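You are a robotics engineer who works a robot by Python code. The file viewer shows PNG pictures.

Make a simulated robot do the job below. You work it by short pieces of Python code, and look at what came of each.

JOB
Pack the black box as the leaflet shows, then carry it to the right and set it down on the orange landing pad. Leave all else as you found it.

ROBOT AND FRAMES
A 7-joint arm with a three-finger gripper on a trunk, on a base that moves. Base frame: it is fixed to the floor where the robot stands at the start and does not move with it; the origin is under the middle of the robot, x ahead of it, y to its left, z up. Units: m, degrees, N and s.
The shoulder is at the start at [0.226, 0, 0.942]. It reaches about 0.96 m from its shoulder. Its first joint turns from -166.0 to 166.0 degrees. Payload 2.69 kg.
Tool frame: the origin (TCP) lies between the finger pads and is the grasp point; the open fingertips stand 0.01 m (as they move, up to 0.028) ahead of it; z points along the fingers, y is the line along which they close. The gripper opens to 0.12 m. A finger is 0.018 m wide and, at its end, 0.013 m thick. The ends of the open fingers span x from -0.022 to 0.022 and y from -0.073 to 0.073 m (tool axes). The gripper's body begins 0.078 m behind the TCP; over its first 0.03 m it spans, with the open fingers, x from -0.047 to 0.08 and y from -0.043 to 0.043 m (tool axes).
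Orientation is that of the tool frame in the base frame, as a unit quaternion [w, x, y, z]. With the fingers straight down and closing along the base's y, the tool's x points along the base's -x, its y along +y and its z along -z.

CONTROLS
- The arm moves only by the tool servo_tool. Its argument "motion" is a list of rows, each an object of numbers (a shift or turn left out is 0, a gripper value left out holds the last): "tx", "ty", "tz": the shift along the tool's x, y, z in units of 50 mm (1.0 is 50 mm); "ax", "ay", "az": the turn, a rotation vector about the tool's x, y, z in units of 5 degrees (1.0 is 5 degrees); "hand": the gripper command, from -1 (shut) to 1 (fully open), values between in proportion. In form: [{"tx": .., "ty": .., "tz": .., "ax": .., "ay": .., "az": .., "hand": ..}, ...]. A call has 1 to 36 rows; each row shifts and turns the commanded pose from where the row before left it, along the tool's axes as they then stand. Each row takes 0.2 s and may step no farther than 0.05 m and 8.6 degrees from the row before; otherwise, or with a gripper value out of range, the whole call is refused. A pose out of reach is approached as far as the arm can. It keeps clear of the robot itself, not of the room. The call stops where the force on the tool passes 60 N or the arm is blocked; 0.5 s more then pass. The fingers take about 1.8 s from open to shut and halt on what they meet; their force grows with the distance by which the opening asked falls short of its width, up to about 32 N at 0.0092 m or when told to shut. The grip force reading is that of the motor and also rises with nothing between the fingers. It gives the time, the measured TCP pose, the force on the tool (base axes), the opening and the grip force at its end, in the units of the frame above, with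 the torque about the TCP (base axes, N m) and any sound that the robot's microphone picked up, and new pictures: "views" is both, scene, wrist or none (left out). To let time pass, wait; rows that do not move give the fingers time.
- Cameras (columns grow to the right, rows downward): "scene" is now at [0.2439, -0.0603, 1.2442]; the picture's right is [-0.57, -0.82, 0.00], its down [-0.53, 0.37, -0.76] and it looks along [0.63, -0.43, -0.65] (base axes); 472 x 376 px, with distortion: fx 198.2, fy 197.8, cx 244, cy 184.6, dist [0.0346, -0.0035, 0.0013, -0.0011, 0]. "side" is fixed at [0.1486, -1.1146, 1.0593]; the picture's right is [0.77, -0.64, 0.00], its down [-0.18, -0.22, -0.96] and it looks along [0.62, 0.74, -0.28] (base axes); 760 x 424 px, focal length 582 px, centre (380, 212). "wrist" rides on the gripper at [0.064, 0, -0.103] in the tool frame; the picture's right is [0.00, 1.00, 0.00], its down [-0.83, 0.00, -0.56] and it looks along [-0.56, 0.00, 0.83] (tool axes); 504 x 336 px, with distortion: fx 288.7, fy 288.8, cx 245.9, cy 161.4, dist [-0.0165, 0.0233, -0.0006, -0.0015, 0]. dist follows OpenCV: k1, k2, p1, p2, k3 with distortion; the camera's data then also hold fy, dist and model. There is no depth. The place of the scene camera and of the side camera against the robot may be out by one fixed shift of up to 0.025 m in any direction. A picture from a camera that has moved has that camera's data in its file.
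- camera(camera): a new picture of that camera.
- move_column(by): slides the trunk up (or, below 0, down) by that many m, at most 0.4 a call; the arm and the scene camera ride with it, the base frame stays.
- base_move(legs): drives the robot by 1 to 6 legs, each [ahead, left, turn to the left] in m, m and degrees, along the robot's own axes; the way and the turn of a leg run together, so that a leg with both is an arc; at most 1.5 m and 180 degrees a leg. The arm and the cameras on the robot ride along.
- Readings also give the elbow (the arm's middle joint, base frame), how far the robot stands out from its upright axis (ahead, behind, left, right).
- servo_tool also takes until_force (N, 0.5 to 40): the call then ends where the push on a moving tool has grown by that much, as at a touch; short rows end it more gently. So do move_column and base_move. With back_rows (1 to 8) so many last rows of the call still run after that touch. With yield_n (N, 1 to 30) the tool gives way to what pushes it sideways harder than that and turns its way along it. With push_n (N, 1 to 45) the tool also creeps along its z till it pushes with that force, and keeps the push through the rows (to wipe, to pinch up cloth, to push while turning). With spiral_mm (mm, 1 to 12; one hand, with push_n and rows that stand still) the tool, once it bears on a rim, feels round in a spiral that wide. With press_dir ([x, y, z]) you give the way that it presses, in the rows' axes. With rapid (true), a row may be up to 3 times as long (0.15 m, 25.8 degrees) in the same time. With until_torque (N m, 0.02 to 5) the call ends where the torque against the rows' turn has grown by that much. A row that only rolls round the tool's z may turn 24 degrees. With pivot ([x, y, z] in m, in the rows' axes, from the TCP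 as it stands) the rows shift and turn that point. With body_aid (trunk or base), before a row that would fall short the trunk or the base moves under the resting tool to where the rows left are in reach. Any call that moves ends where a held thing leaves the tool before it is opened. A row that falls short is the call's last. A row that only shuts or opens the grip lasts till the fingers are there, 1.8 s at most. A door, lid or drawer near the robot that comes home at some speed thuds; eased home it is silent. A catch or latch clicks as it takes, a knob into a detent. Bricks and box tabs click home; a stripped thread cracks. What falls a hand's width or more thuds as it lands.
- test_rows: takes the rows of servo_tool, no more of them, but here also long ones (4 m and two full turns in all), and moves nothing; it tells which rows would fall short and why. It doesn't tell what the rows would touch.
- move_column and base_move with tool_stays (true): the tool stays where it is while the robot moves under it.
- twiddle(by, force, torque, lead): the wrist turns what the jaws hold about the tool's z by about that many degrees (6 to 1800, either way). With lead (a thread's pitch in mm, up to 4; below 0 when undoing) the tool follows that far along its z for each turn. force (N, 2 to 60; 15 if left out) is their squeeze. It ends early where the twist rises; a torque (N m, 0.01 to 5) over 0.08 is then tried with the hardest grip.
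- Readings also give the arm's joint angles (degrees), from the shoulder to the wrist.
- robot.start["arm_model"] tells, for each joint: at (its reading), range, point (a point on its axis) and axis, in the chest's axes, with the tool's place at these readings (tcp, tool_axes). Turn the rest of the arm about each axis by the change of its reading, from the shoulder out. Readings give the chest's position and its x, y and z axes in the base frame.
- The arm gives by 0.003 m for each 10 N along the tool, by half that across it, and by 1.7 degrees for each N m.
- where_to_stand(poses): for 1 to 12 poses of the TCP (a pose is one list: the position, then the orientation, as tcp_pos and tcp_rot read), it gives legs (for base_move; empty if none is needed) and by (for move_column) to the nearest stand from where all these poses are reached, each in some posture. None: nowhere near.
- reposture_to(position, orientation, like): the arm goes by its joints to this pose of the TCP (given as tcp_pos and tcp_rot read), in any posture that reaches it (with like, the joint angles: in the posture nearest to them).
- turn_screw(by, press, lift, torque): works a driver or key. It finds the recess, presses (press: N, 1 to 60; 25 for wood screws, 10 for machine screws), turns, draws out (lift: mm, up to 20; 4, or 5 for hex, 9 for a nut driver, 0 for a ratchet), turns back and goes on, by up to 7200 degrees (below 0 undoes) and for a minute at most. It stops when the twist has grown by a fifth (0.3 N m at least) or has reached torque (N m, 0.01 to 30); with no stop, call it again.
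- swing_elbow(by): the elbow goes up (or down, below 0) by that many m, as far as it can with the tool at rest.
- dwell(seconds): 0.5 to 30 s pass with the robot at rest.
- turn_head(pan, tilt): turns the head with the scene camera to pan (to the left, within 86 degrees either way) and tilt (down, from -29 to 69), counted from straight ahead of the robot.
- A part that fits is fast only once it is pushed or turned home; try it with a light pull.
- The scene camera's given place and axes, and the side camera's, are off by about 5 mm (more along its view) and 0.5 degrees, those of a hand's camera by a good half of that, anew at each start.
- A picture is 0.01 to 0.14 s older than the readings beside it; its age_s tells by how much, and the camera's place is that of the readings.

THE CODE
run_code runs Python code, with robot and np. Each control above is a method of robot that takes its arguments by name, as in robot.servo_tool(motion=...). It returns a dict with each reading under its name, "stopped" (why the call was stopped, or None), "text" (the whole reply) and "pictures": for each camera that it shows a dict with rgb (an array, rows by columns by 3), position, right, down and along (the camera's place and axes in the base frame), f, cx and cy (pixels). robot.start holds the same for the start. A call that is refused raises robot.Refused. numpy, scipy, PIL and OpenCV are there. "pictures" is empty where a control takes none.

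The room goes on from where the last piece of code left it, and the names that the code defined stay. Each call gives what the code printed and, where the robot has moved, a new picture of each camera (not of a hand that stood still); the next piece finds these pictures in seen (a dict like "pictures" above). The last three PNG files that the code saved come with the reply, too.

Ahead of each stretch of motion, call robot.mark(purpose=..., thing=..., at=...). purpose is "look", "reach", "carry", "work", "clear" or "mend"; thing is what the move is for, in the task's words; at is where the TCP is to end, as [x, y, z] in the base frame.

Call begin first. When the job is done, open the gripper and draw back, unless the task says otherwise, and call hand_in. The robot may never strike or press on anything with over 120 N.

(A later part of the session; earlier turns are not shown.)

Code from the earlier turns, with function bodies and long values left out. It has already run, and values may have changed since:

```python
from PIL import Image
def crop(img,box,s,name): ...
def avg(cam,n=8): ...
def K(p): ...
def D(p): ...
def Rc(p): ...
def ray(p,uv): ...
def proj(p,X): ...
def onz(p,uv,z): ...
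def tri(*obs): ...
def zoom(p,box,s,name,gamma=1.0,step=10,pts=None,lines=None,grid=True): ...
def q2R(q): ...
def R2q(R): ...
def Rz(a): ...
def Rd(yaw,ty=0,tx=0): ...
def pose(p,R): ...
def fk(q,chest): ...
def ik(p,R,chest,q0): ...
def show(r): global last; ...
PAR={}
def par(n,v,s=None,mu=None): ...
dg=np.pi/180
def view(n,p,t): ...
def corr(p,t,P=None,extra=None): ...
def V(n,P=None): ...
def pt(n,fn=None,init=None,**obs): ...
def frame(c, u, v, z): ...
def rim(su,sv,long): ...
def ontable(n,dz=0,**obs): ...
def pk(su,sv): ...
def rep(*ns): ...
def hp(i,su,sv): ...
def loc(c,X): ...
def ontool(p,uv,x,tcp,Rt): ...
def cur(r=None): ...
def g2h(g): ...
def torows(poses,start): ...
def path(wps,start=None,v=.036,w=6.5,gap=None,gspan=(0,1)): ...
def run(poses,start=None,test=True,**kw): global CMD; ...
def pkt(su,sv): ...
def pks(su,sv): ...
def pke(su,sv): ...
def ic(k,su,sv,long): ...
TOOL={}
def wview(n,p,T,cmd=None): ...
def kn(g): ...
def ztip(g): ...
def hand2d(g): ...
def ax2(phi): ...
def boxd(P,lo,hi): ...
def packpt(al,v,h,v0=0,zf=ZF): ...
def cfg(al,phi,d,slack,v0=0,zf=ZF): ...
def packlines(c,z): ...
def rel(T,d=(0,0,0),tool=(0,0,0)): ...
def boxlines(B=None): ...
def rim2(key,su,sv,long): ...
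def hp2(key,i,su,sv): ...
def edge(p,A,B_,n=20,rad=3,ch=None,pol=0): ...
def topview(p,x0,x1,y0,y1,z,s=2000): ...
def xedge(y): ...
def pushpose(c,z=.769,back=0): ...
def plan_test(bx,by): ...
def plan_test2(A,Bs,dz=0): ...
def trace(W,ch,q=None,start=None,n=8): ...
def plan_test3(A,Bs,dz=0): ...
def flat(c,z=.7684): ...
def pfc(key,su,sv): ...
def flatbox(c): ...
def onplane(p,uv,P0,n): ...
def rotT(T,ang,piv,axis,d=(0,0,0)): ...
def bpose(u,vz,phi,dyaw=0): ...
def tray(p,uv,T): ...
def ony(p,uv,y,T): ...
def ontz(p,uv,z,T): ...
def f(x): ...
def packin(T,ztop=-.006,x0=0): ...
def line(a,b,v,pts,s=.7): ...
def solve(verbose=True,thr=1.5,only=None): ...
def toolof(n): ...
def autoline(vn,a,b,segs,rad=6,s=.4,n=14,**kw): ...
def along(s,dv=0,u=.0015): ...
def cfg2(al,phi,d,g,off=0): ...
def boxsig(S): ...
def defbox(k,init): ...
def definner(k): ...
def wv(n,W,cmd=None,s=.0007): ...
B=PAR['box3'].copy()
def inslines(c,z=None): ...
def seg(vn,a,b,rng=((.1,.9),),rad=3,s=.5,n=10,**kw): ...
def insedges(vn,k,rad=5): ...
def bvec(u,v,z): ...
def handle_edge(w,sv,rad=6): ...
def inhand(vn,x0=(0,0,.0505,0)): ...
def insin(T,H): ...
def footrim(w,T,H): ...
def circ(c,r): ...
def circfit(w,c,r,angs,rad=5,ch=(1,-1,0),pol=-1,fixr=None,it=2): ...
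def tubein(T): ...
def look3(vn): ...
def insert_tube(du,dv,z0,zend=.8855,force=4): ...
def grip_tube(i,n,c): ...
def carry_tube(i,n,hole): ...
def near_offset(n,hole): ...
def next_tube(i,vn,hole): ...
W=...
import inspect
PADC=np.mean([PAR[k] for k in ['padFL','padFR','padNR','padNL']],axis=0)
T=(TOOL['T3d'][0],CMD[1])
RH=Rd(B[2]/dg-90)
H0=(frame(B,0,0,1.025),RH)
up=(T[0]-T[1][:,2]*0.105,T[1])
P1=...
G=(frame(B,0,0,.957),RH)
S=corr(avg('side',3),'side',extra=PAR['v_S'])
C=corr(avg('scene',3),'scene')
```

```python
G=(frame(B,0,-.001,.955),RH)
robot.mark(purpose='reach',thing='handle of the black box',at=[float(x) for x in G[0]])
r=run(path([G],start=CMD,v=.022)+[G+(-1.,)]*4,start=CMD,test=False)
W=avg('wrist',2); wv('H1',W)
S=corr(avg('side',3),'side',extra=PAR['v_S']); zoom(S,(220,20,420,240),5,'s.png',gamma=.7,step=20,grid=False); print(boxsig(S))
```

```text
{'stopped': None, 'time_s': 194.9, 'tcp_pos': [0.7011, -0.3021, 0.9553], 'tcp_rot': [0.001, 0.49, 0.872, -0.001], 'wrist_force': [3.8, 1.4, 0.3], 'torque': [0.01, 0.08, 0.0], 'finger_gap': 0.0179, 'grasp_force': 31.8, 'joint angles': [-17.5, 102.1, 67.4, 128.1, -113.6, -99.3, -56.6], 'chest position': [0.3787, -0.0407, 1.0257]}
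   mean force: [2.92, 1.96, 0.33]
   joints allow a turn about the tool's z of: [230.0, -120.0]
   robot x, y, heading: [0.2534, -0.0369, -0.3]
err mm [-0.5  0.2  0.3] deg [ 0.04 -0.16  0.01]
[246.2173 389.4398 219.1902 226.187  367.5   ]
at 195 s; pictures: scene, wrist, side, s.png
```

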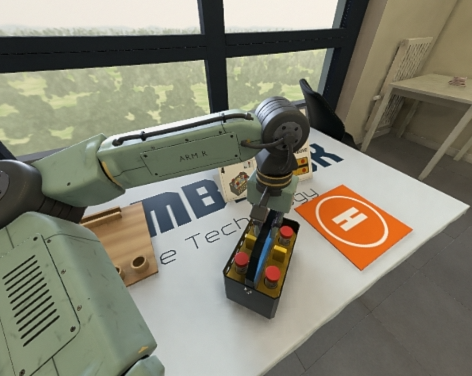

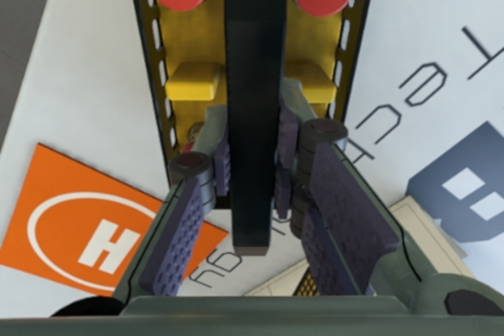

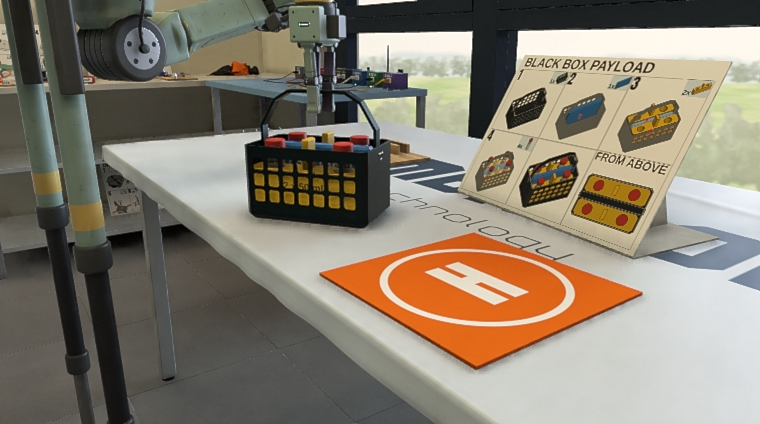

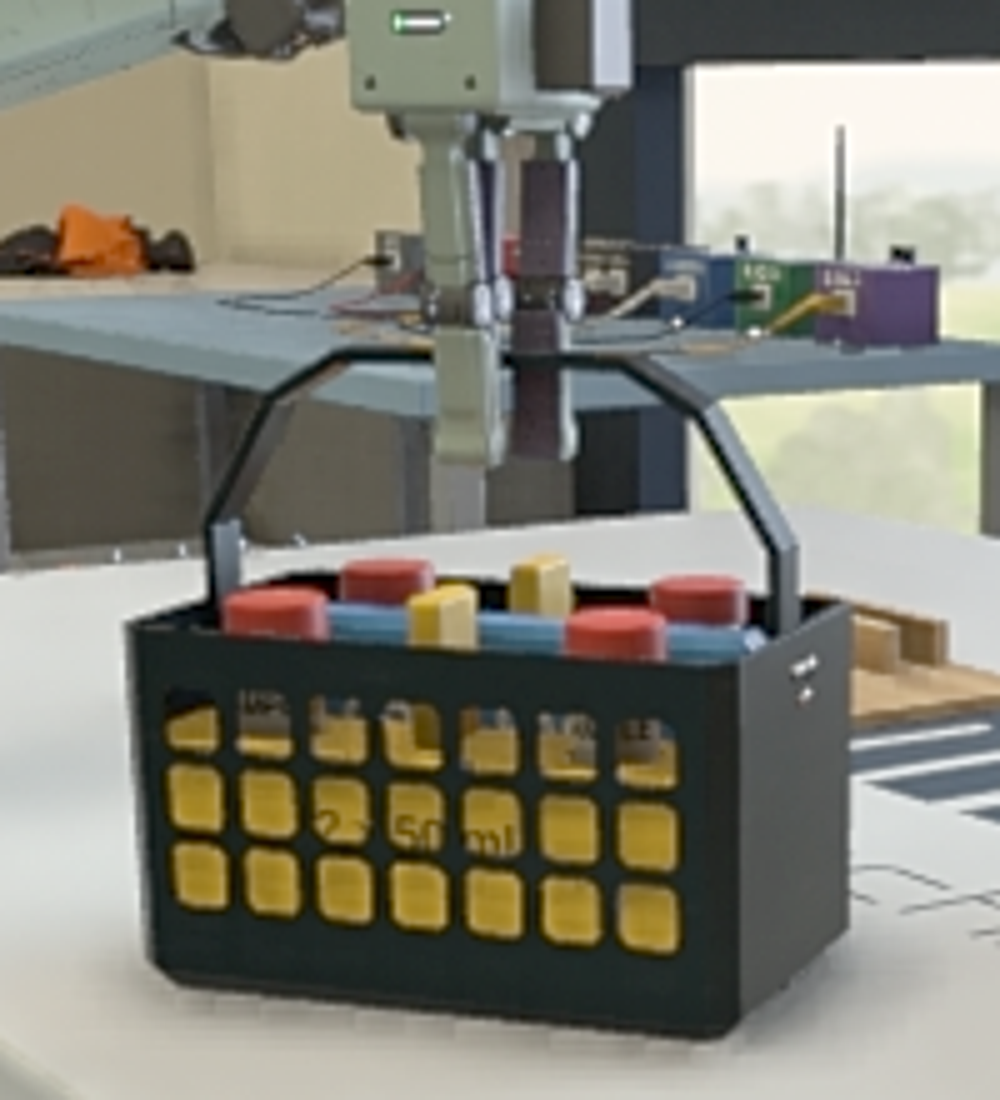

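```python
robot.mark(purpose='carry',thing='packed black box',at=[float(PADC[0]),float(PADC[1]),.958])
W1=W; S1=S
L=rel(G,(0,0,.032))
r=run(path([L],start=CMD,v=.008),start=CMD,test=False)
W=robot.camera(camera='wrist')['pictures']['wrist']
S=corr(robot.camera(camera='side')['pictures']['side'],'side',extra=PAR['v_S']); zoom(S,(220,20,420,240),5,'s.png',gamma=.7,step=20,grid=False)
Image.fromarray(np.hstack([W1['rgb'][:,120:380],W['rgb'][:,120:380]]).astype(np.uint8)).resize((1040,672),Image.BICUBIC).save('w.png')
```

```text
{'stopped': None, 'time_s': 196.4, 'tcp_pos': [0.7013, -0.3034, 0.987], 'tcp_rot': [0.0, 0.49, 0.872, -0.001], 'wrist_force': [0.0, 0.0, -11.5], 'torque': [0.01, -0.01, 0.02], 'finger_gap': 0.0179, 'grasp_force': 32.0, 'joint angles': [-17.1, 104.7, 64.0, 125.2, -117.5, -101.4, -55.8], 'chest position': [0.3787, -0.0409, 1.0276]}
   joints allow a turn about the tool's z of: [230.0, -120.0]
   robot x, y, heading: [0.2534, -0.0369, -0.3]
err mm [-0.3 -1.1  0. ] deg [ 0.1  -0.06  0.01]
at 196 s; pictures: scene, wrist, side, s.png, w.png
```

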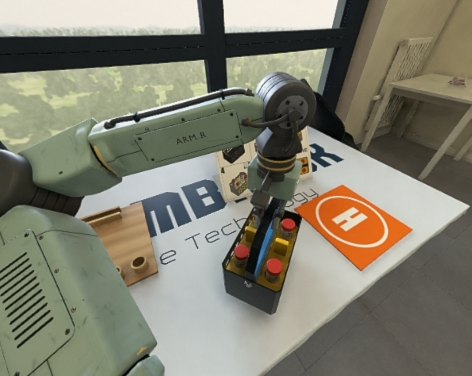

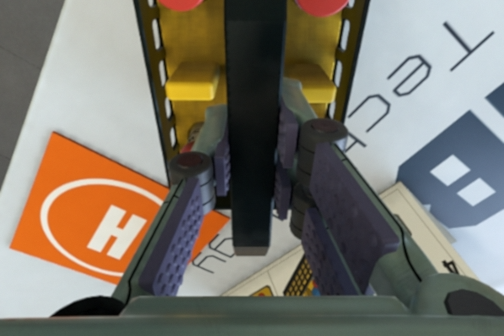

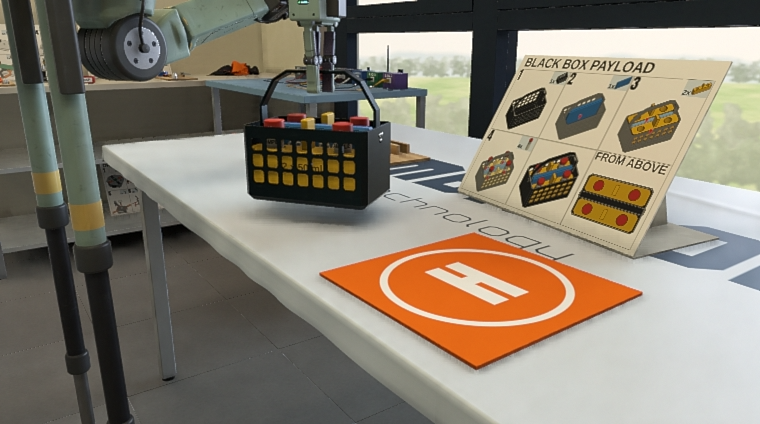

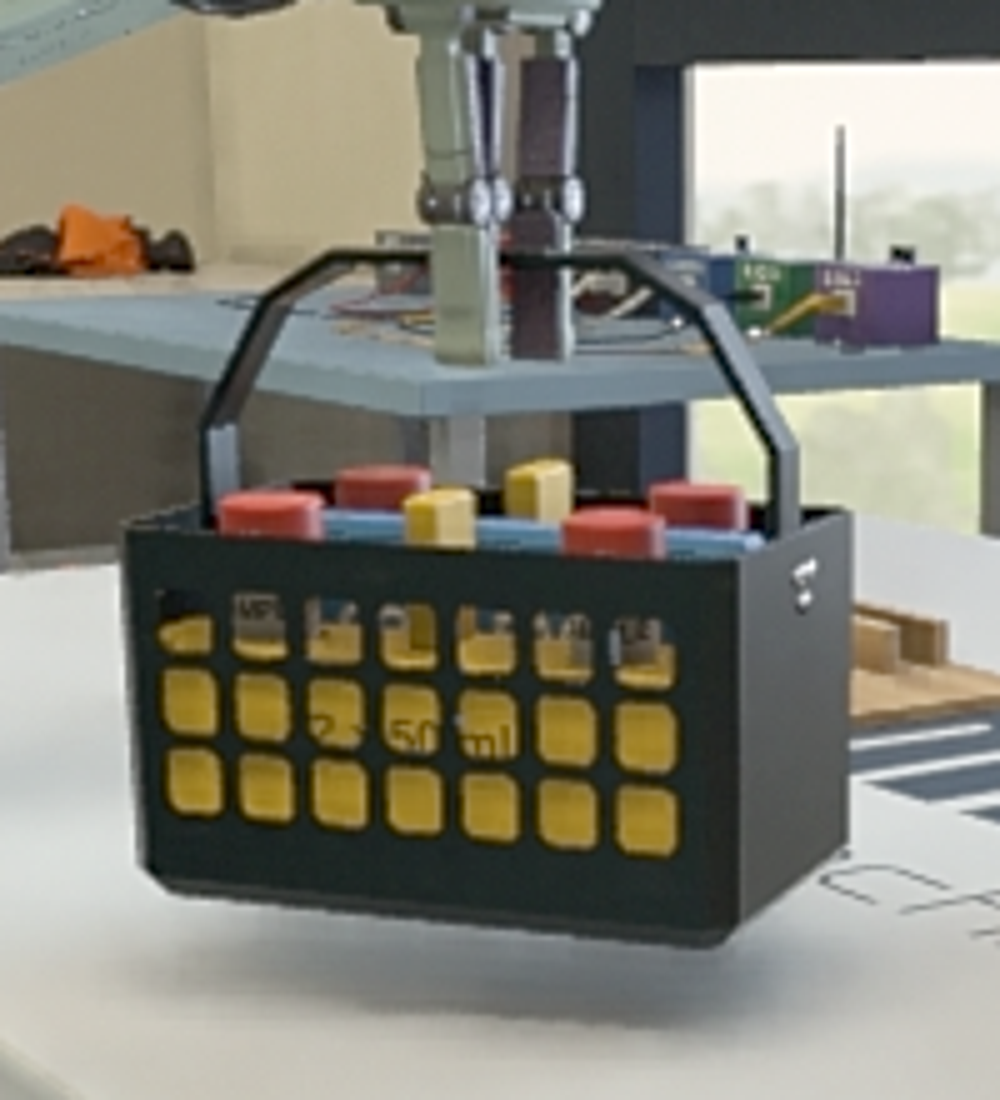

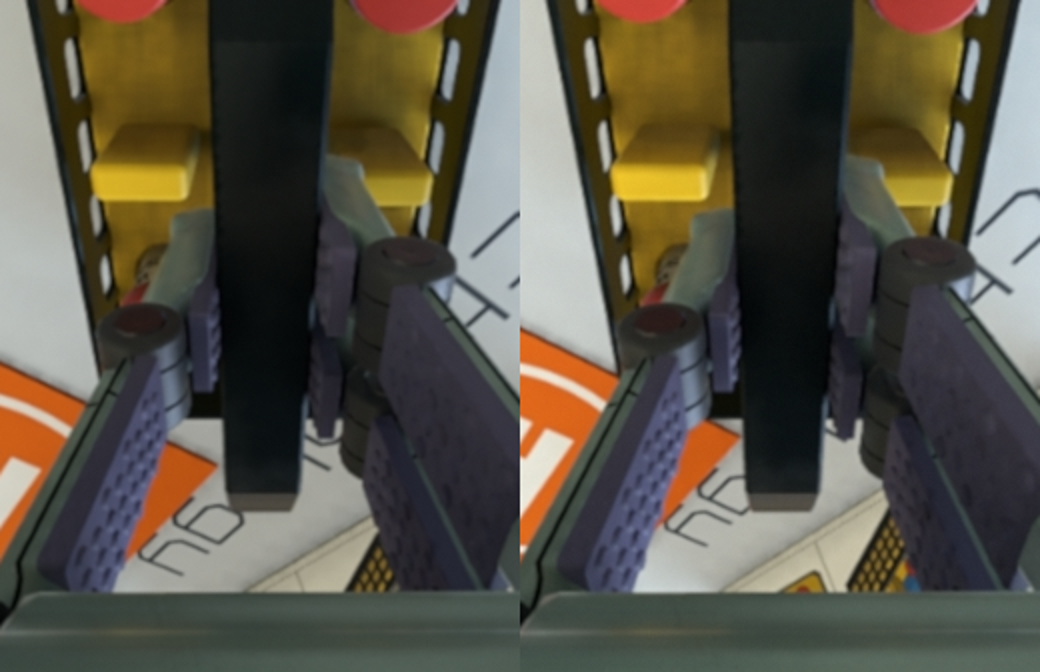

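```python
wv('H2',W)
padl=[[np.r_[PAR[k],.753] for k in ['padFL','padFR','padNR','padNL','padFL']]]
zoom(V('H2'),(0,100,260,336),4,'w.png',step=20,lines=padl,pts=[np.r_[PADC,.753]])
RE=Rd(-3.3-90)
E=(np.r_[PADC,.968],RE)
mid=(np.r_[PADC+.1*(L[0][:2]-PADC),.985],Rd(-90+0))
P2=path([mid,E],start=CMD,v=.019,w=3)
t=run(P2,start=CMD,test='only')
if 'every row is in reach' in t['text']:
    r=run(P2,start=CMD,test=False)
    S=corr(robot.camera(camera='side')['pictures']['side'],'side',extra=PAR['v_S']); zoom(S,(300,60,660,400),3,'s.png',gamma=.8,step=20,grid=False,lines=padl)
```

```text
23 rows: every row is in reach
{'stopped': None, 'time_s': 201.5, 'tcp_pos': [0.6747, -0.683, 0.9694], 'tcp_rot': [0.002, 0.726, 0.688, 0.0], 'wrist_force': [0.2, 0.8, -11.4], 'torque': [-0.02, 0.02, 0.03], 'finger_gap': 0.0179, 'grasp_force': 32.0, 'joint angles': [49.9, 104.6, 86.3, 44.7, -97.6, -102.8, -2.9], 'chest position': [0.3791, -0.0404, 1.0261]}
   joints allow a turn about the tool's z of: [170.0, -170.0]
   robot x, y, heading: [0.2534, -0.0369, -0.3]
err mm [ 1.7 -2.   1.4] deg [-0.17 -0.16 -0.22]
at 201 s; pictures: scene, wrist, side, w.png, s.png
```

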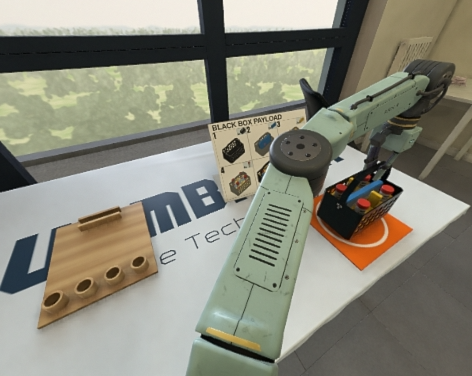

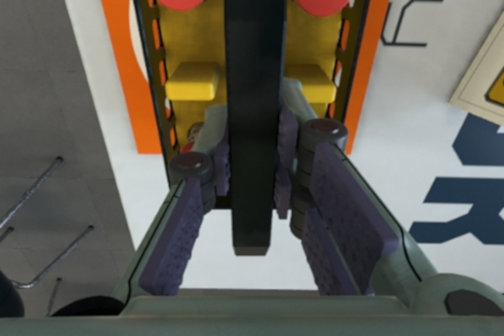

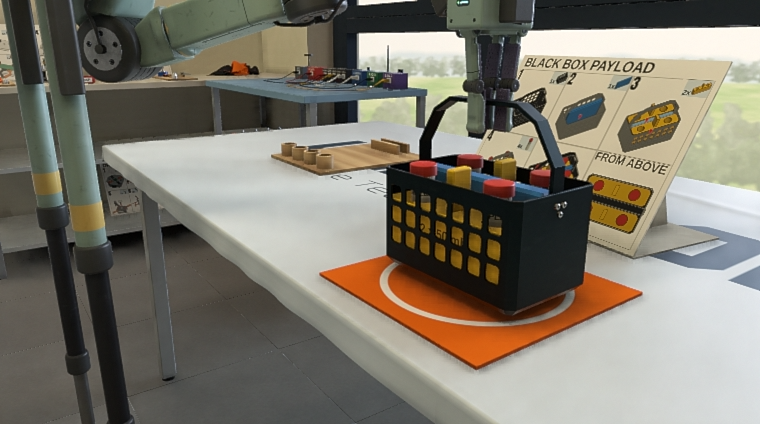

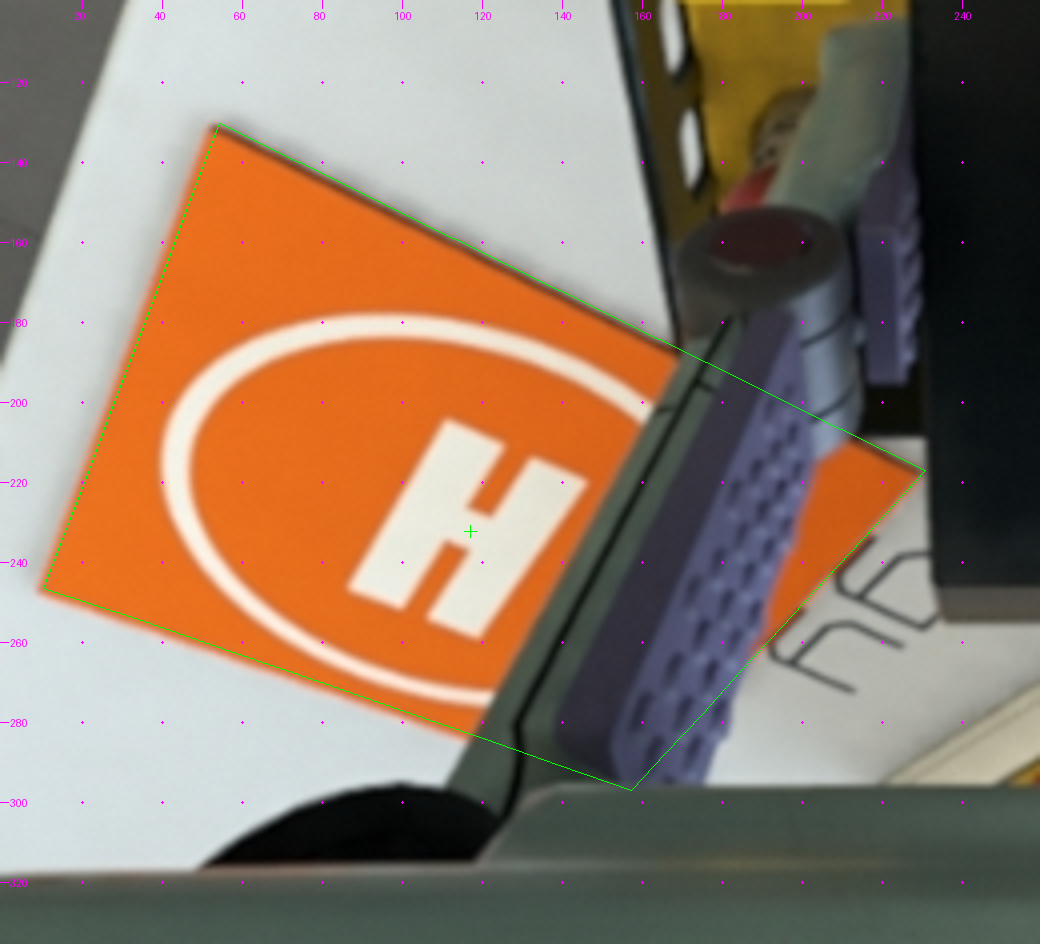

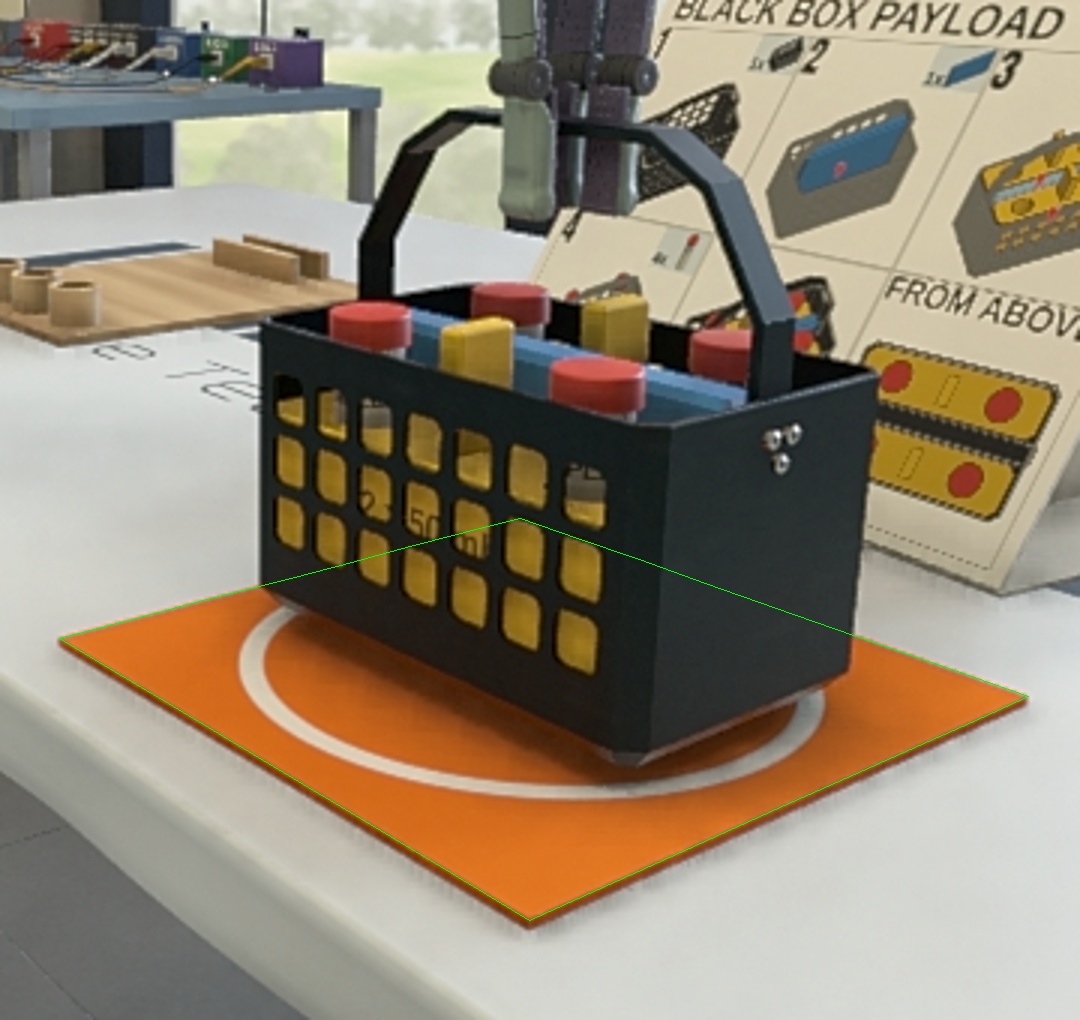

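```python
st=CMD
r=run([rel(st,(0,0,-.0015*(i+1)))+(None,) for i in range(12)],start=st,test=False,until_force=8)
```

```text
{'stopped': "stopped in row 10: the force on the tool changed by as much as was asked; the commanded pose now lies on the row's line, as far along as the tool got", 'time_s': 204.0, 'tcp_pos': [0.6733, -0.6815, 0.9592], 'tcp_rot': [0.003, 0.725, 0.688, -0.001], 'wrist_force': [0.8, 0.8, -10.1], 'torque': [-0.13, 0.02, 0.04], 'finger_gap': 0.0179, 'grasp_force': 31.6, 'joint angles': [49.0, 103.7, 85.9, 46.5, -97.0, -102.1, -3.9], 'chest position': [0.379, -0.0403, 1.026]}
   joints allow a turn about the tool's z of: [170.0, -170.0]
   robot x, y, heading: [0.2533, -0.0369, -0.3]
   stopped in row 10: the force on the tool changed by as much as was asked; the commanded pose now lies on the row's line, as far along as the tool got
err mm [ 0.3 -0.5  9.2] deg [-0.17 -0.32 -0.3 ]
at 204 s; pictures: scene, wrist, side
```

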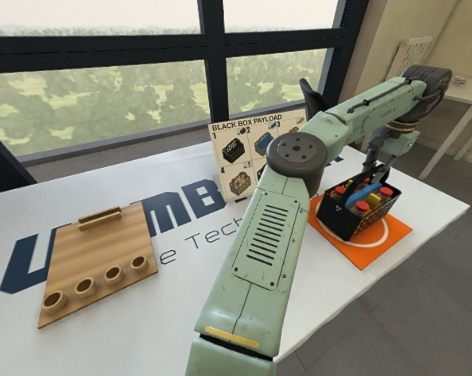

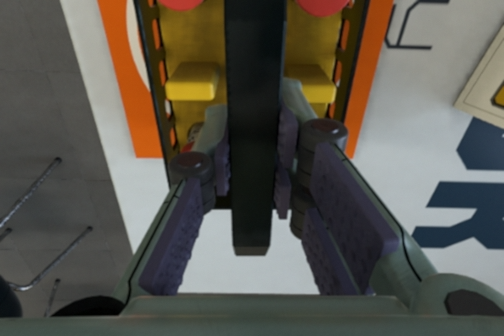

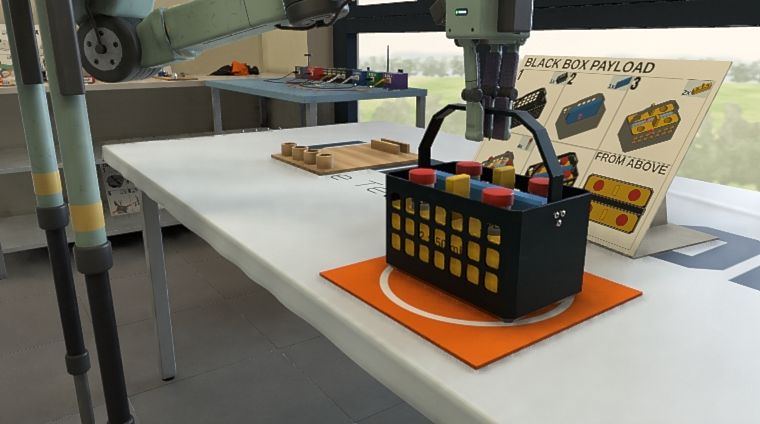

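```python
st=(cur()[0],RE)
r=run([rel(st,(0,0,-d))+(None,) for d in (.001,.002,.0028)],start=st,test=False)
if r['wrist_force'][2]>-5:
    T=CMD; OUT=(np.array([.635,-.56,1.10]),RE)
    P3=[T+(g2h(.06),)]+path([rel(T,(0,0,.05)),rel(T,(-.006,.025,.095)),OUT],start=T,v=.03,gap=.12,gspan=(.2,1))
    t=run(P3,start=T,test='only')
    if 'every row is in reach' in t['text']:
        robot.mark(purpose='clear',thing='packed black box',at=[float(x) for x in OUT[0]])
        r=run(P3,start=T,test=False)
S=corr(avg('side',3),'side',extra=PAR['v_S']); zoom(S,(300,60,660,400),3,'s.png',gamma=.8,step=20,grid=False,lines=padl)
```

```text
{'stopped': None, 'time_s': 204.9, 'tcp_pos': [0.6751, -0.6817, 0.9587], 'tcp_rot': [0.0, 0.726, 0.687, -0.002], 'wrist_force': [2.2, -2.9, -1.8], 'torque': [0.01, 0.19, 0.04], 'finger_gap': 0.0179, 'grasp_force': 32.2, 'joint angles': [49.0, 103.5, 85.7, 46.2, -97.0, -102.1, -3.5], 'chest position': [0.3789, -0.04, 1.0263]}
   joints allow a turn about the tool's z of: [170.0, -170.0]
   robot x, y, heading: [0.2534, -0.0369, -0.3]
err mm [ 1.8 -0.2  2.3] deg [ 0.16 -0.17 -0.14]
11 rows: every row is in reach
{'stopped': None, 'time_s': 208.6, 'tcp_pos': [0.6372, -0.5598, 1.0999], 'tcp_rot': [0.0, 0.726, 0.687, -0.002], 'wrist_force': [0.1, -0.5, -0.1], 'torque': [-0.01, 0.0, -0.02], 'finger_gap': 0.1196, 'grasp_force': 0.0, 'joint angles': [32.6, 114.5, 72.6, 72.0, -109.7, -112.5, -19.5], 'chest position': [0.3788, -0.0404, 1.0263]}
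   joints allow a turn about the tool's z of: [190.0, -150.0]
   robot x, y, heading: [0.2534, -0.0369, -0.3]
err mm [ 2.2  0.2 -0.1] deg [ 0.16 -0.17 -0.14]
at 209 s; pictures: scene, wrist, side, s.png
```

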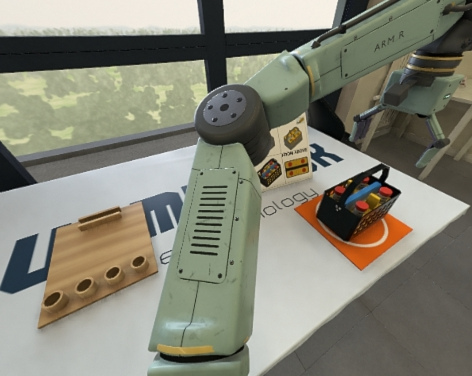

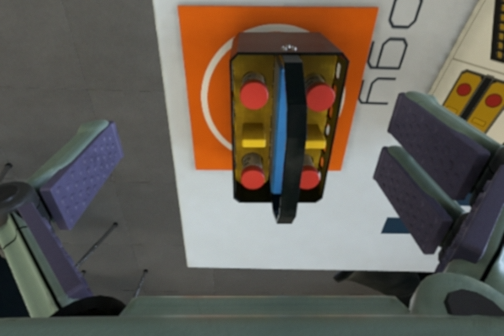

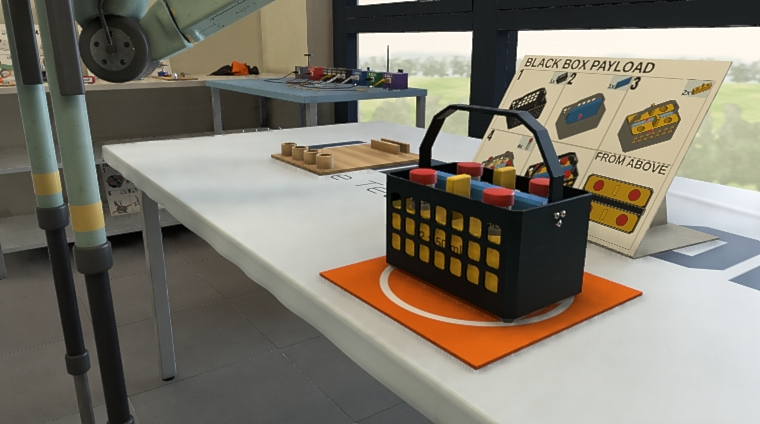

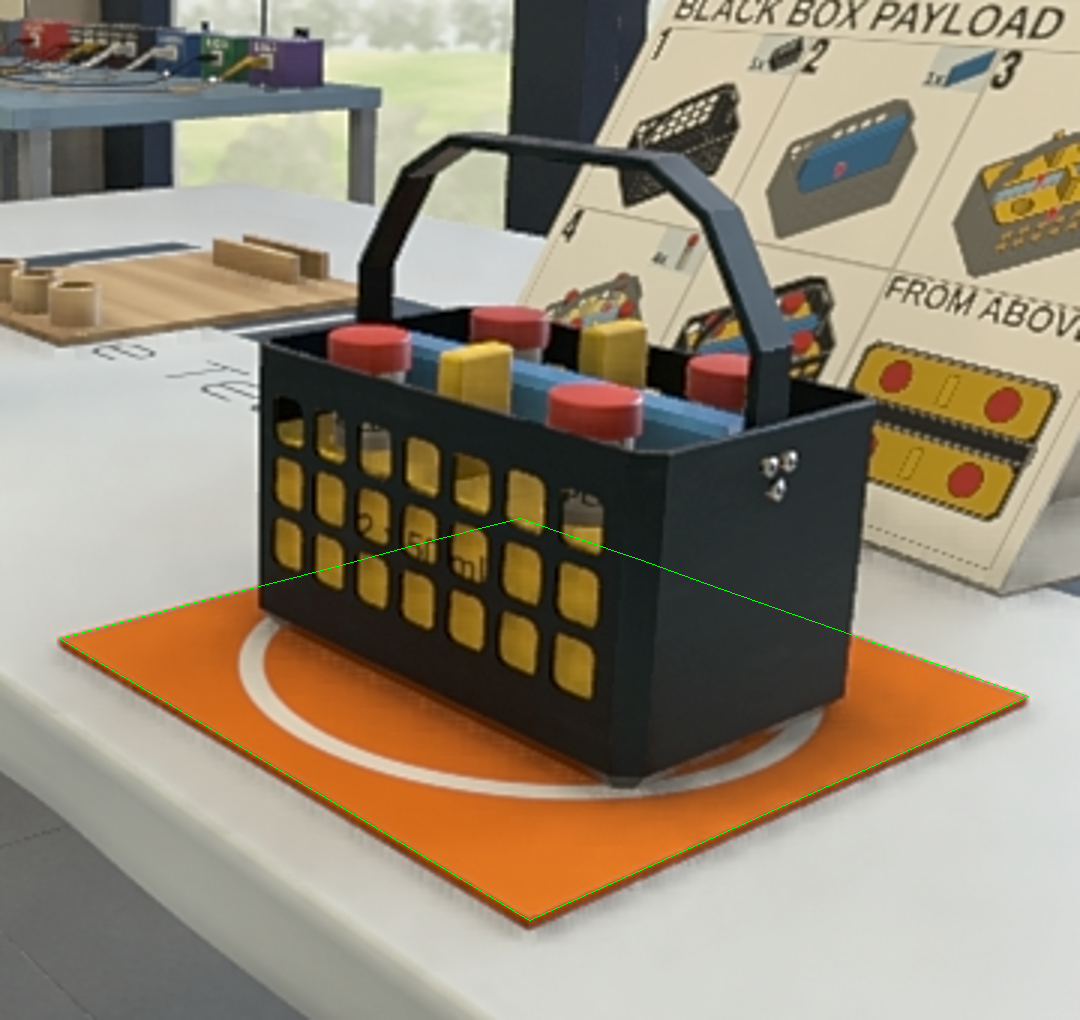

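```python
W=avg('wrist',4); wv('END',W)
BE=np.array([PADC[0],PADC[1],-3.2*dg])
zoom(V('END'),(165,0,395,235),4,'w.png',gamma=.7,grid=False)
s0=robot.start['pictures']['side']['rgb']
zoom(s0,(450,45,745,265),4,'leaf.png',grid=False)
Image.fromarray(np.vstack([s0,S['rgb']]).astype(np.uint8)).resize((1140,1272),Image.BICUBIC).save('cmp.png')
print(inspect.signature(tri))
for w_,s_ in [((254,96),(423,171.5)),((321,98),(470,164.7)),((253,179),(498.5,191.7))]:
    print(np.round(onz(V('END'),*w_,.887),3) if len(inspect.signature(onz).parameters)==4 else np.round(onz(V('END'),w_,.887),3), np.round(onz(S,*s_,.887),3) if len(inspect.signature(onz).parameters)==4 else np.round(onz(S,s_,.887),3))
```

```text
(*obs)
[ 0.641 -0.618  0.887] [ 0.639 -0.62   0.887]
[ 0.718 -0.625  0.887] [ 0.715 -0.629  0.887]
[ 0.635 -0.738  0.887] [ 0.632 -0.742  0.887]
at 209 s; pictures: w.png, leaf.png, cmp.png
```

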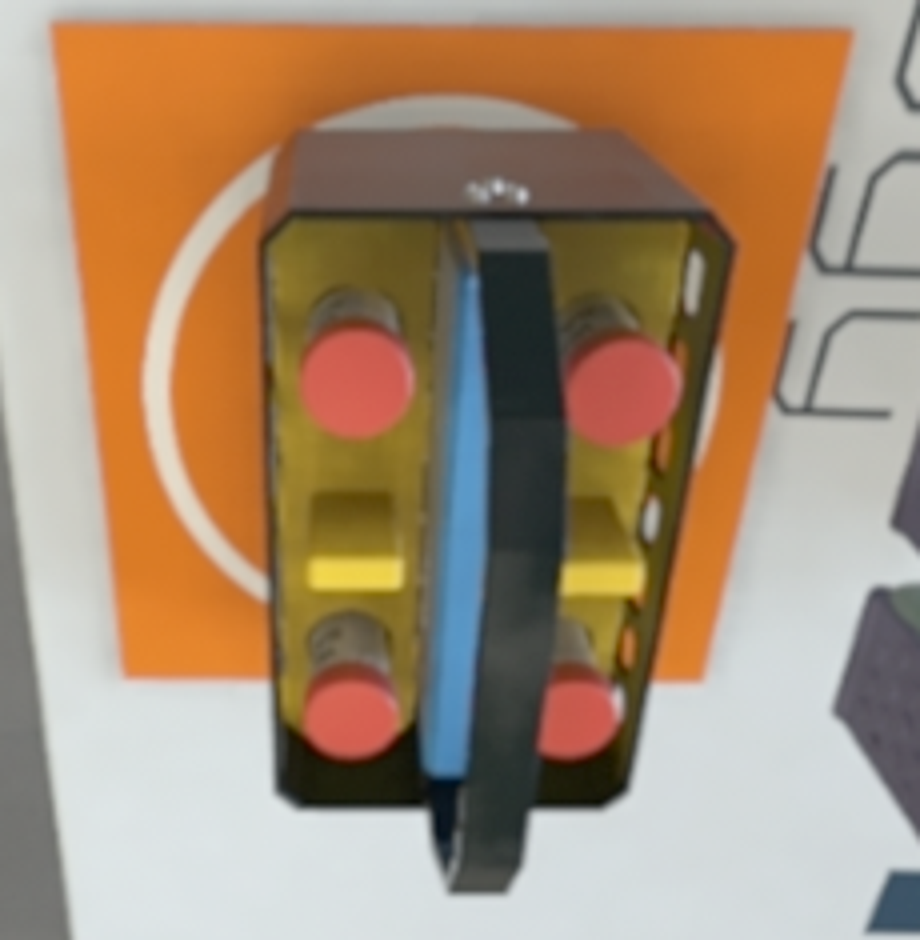

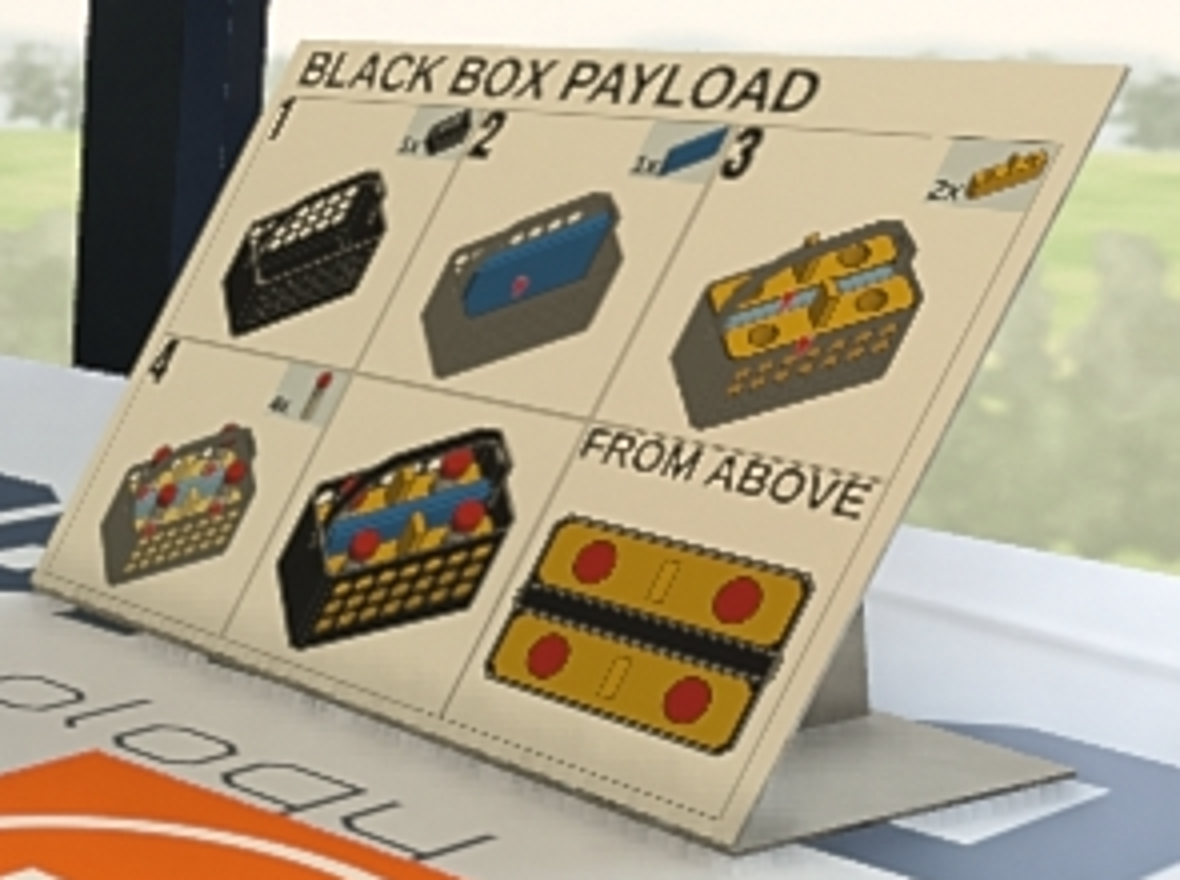

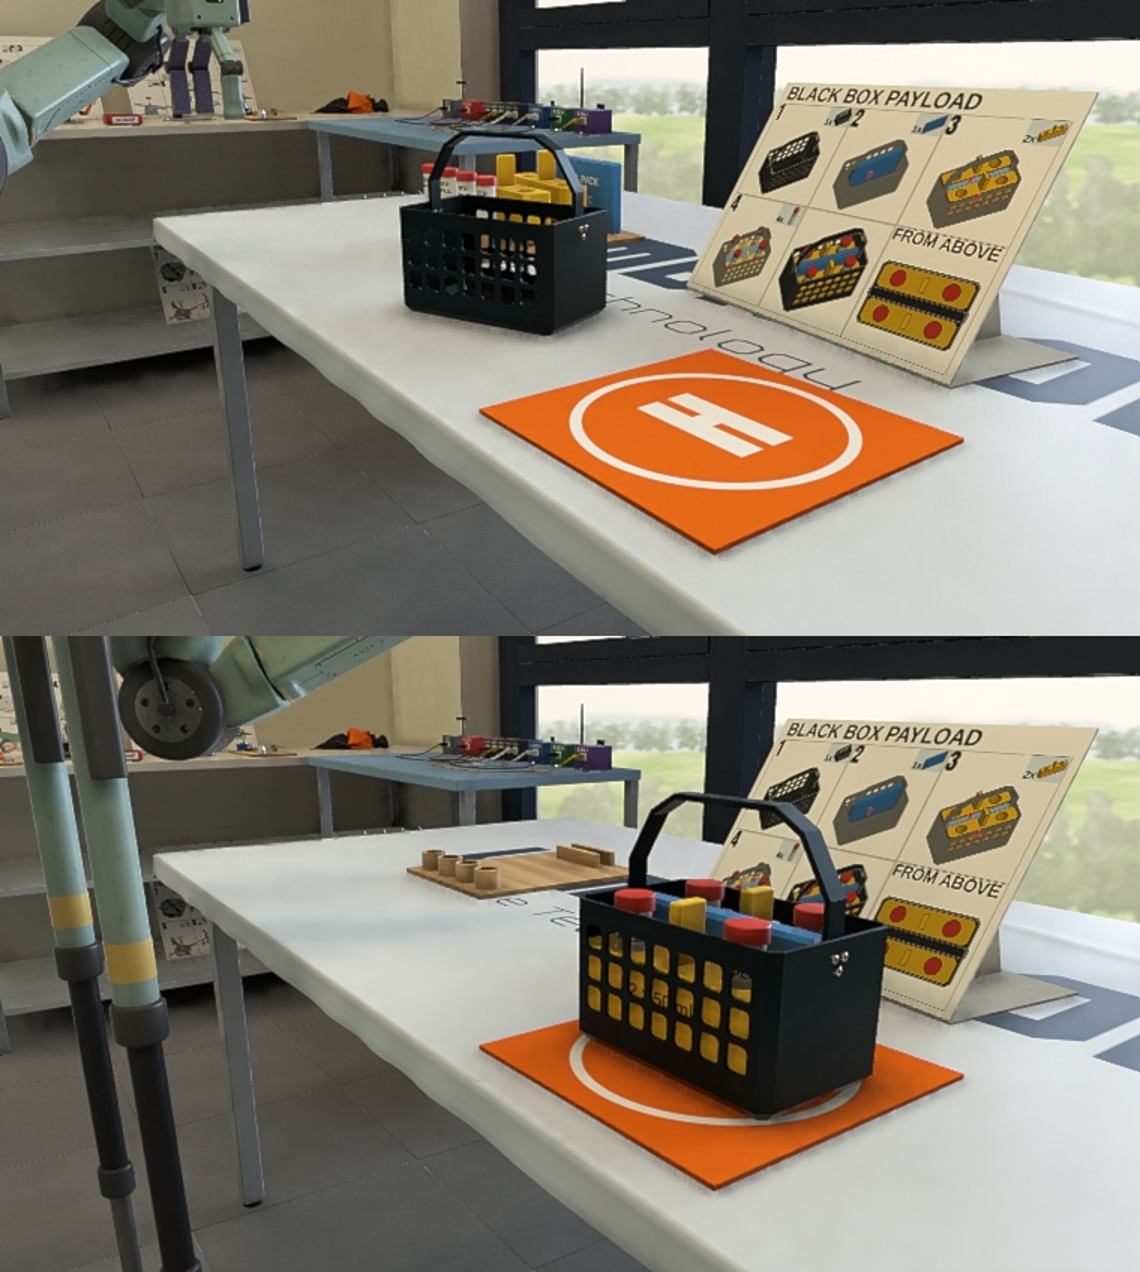

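Request:
hand_in()

```text
Handed in.
```

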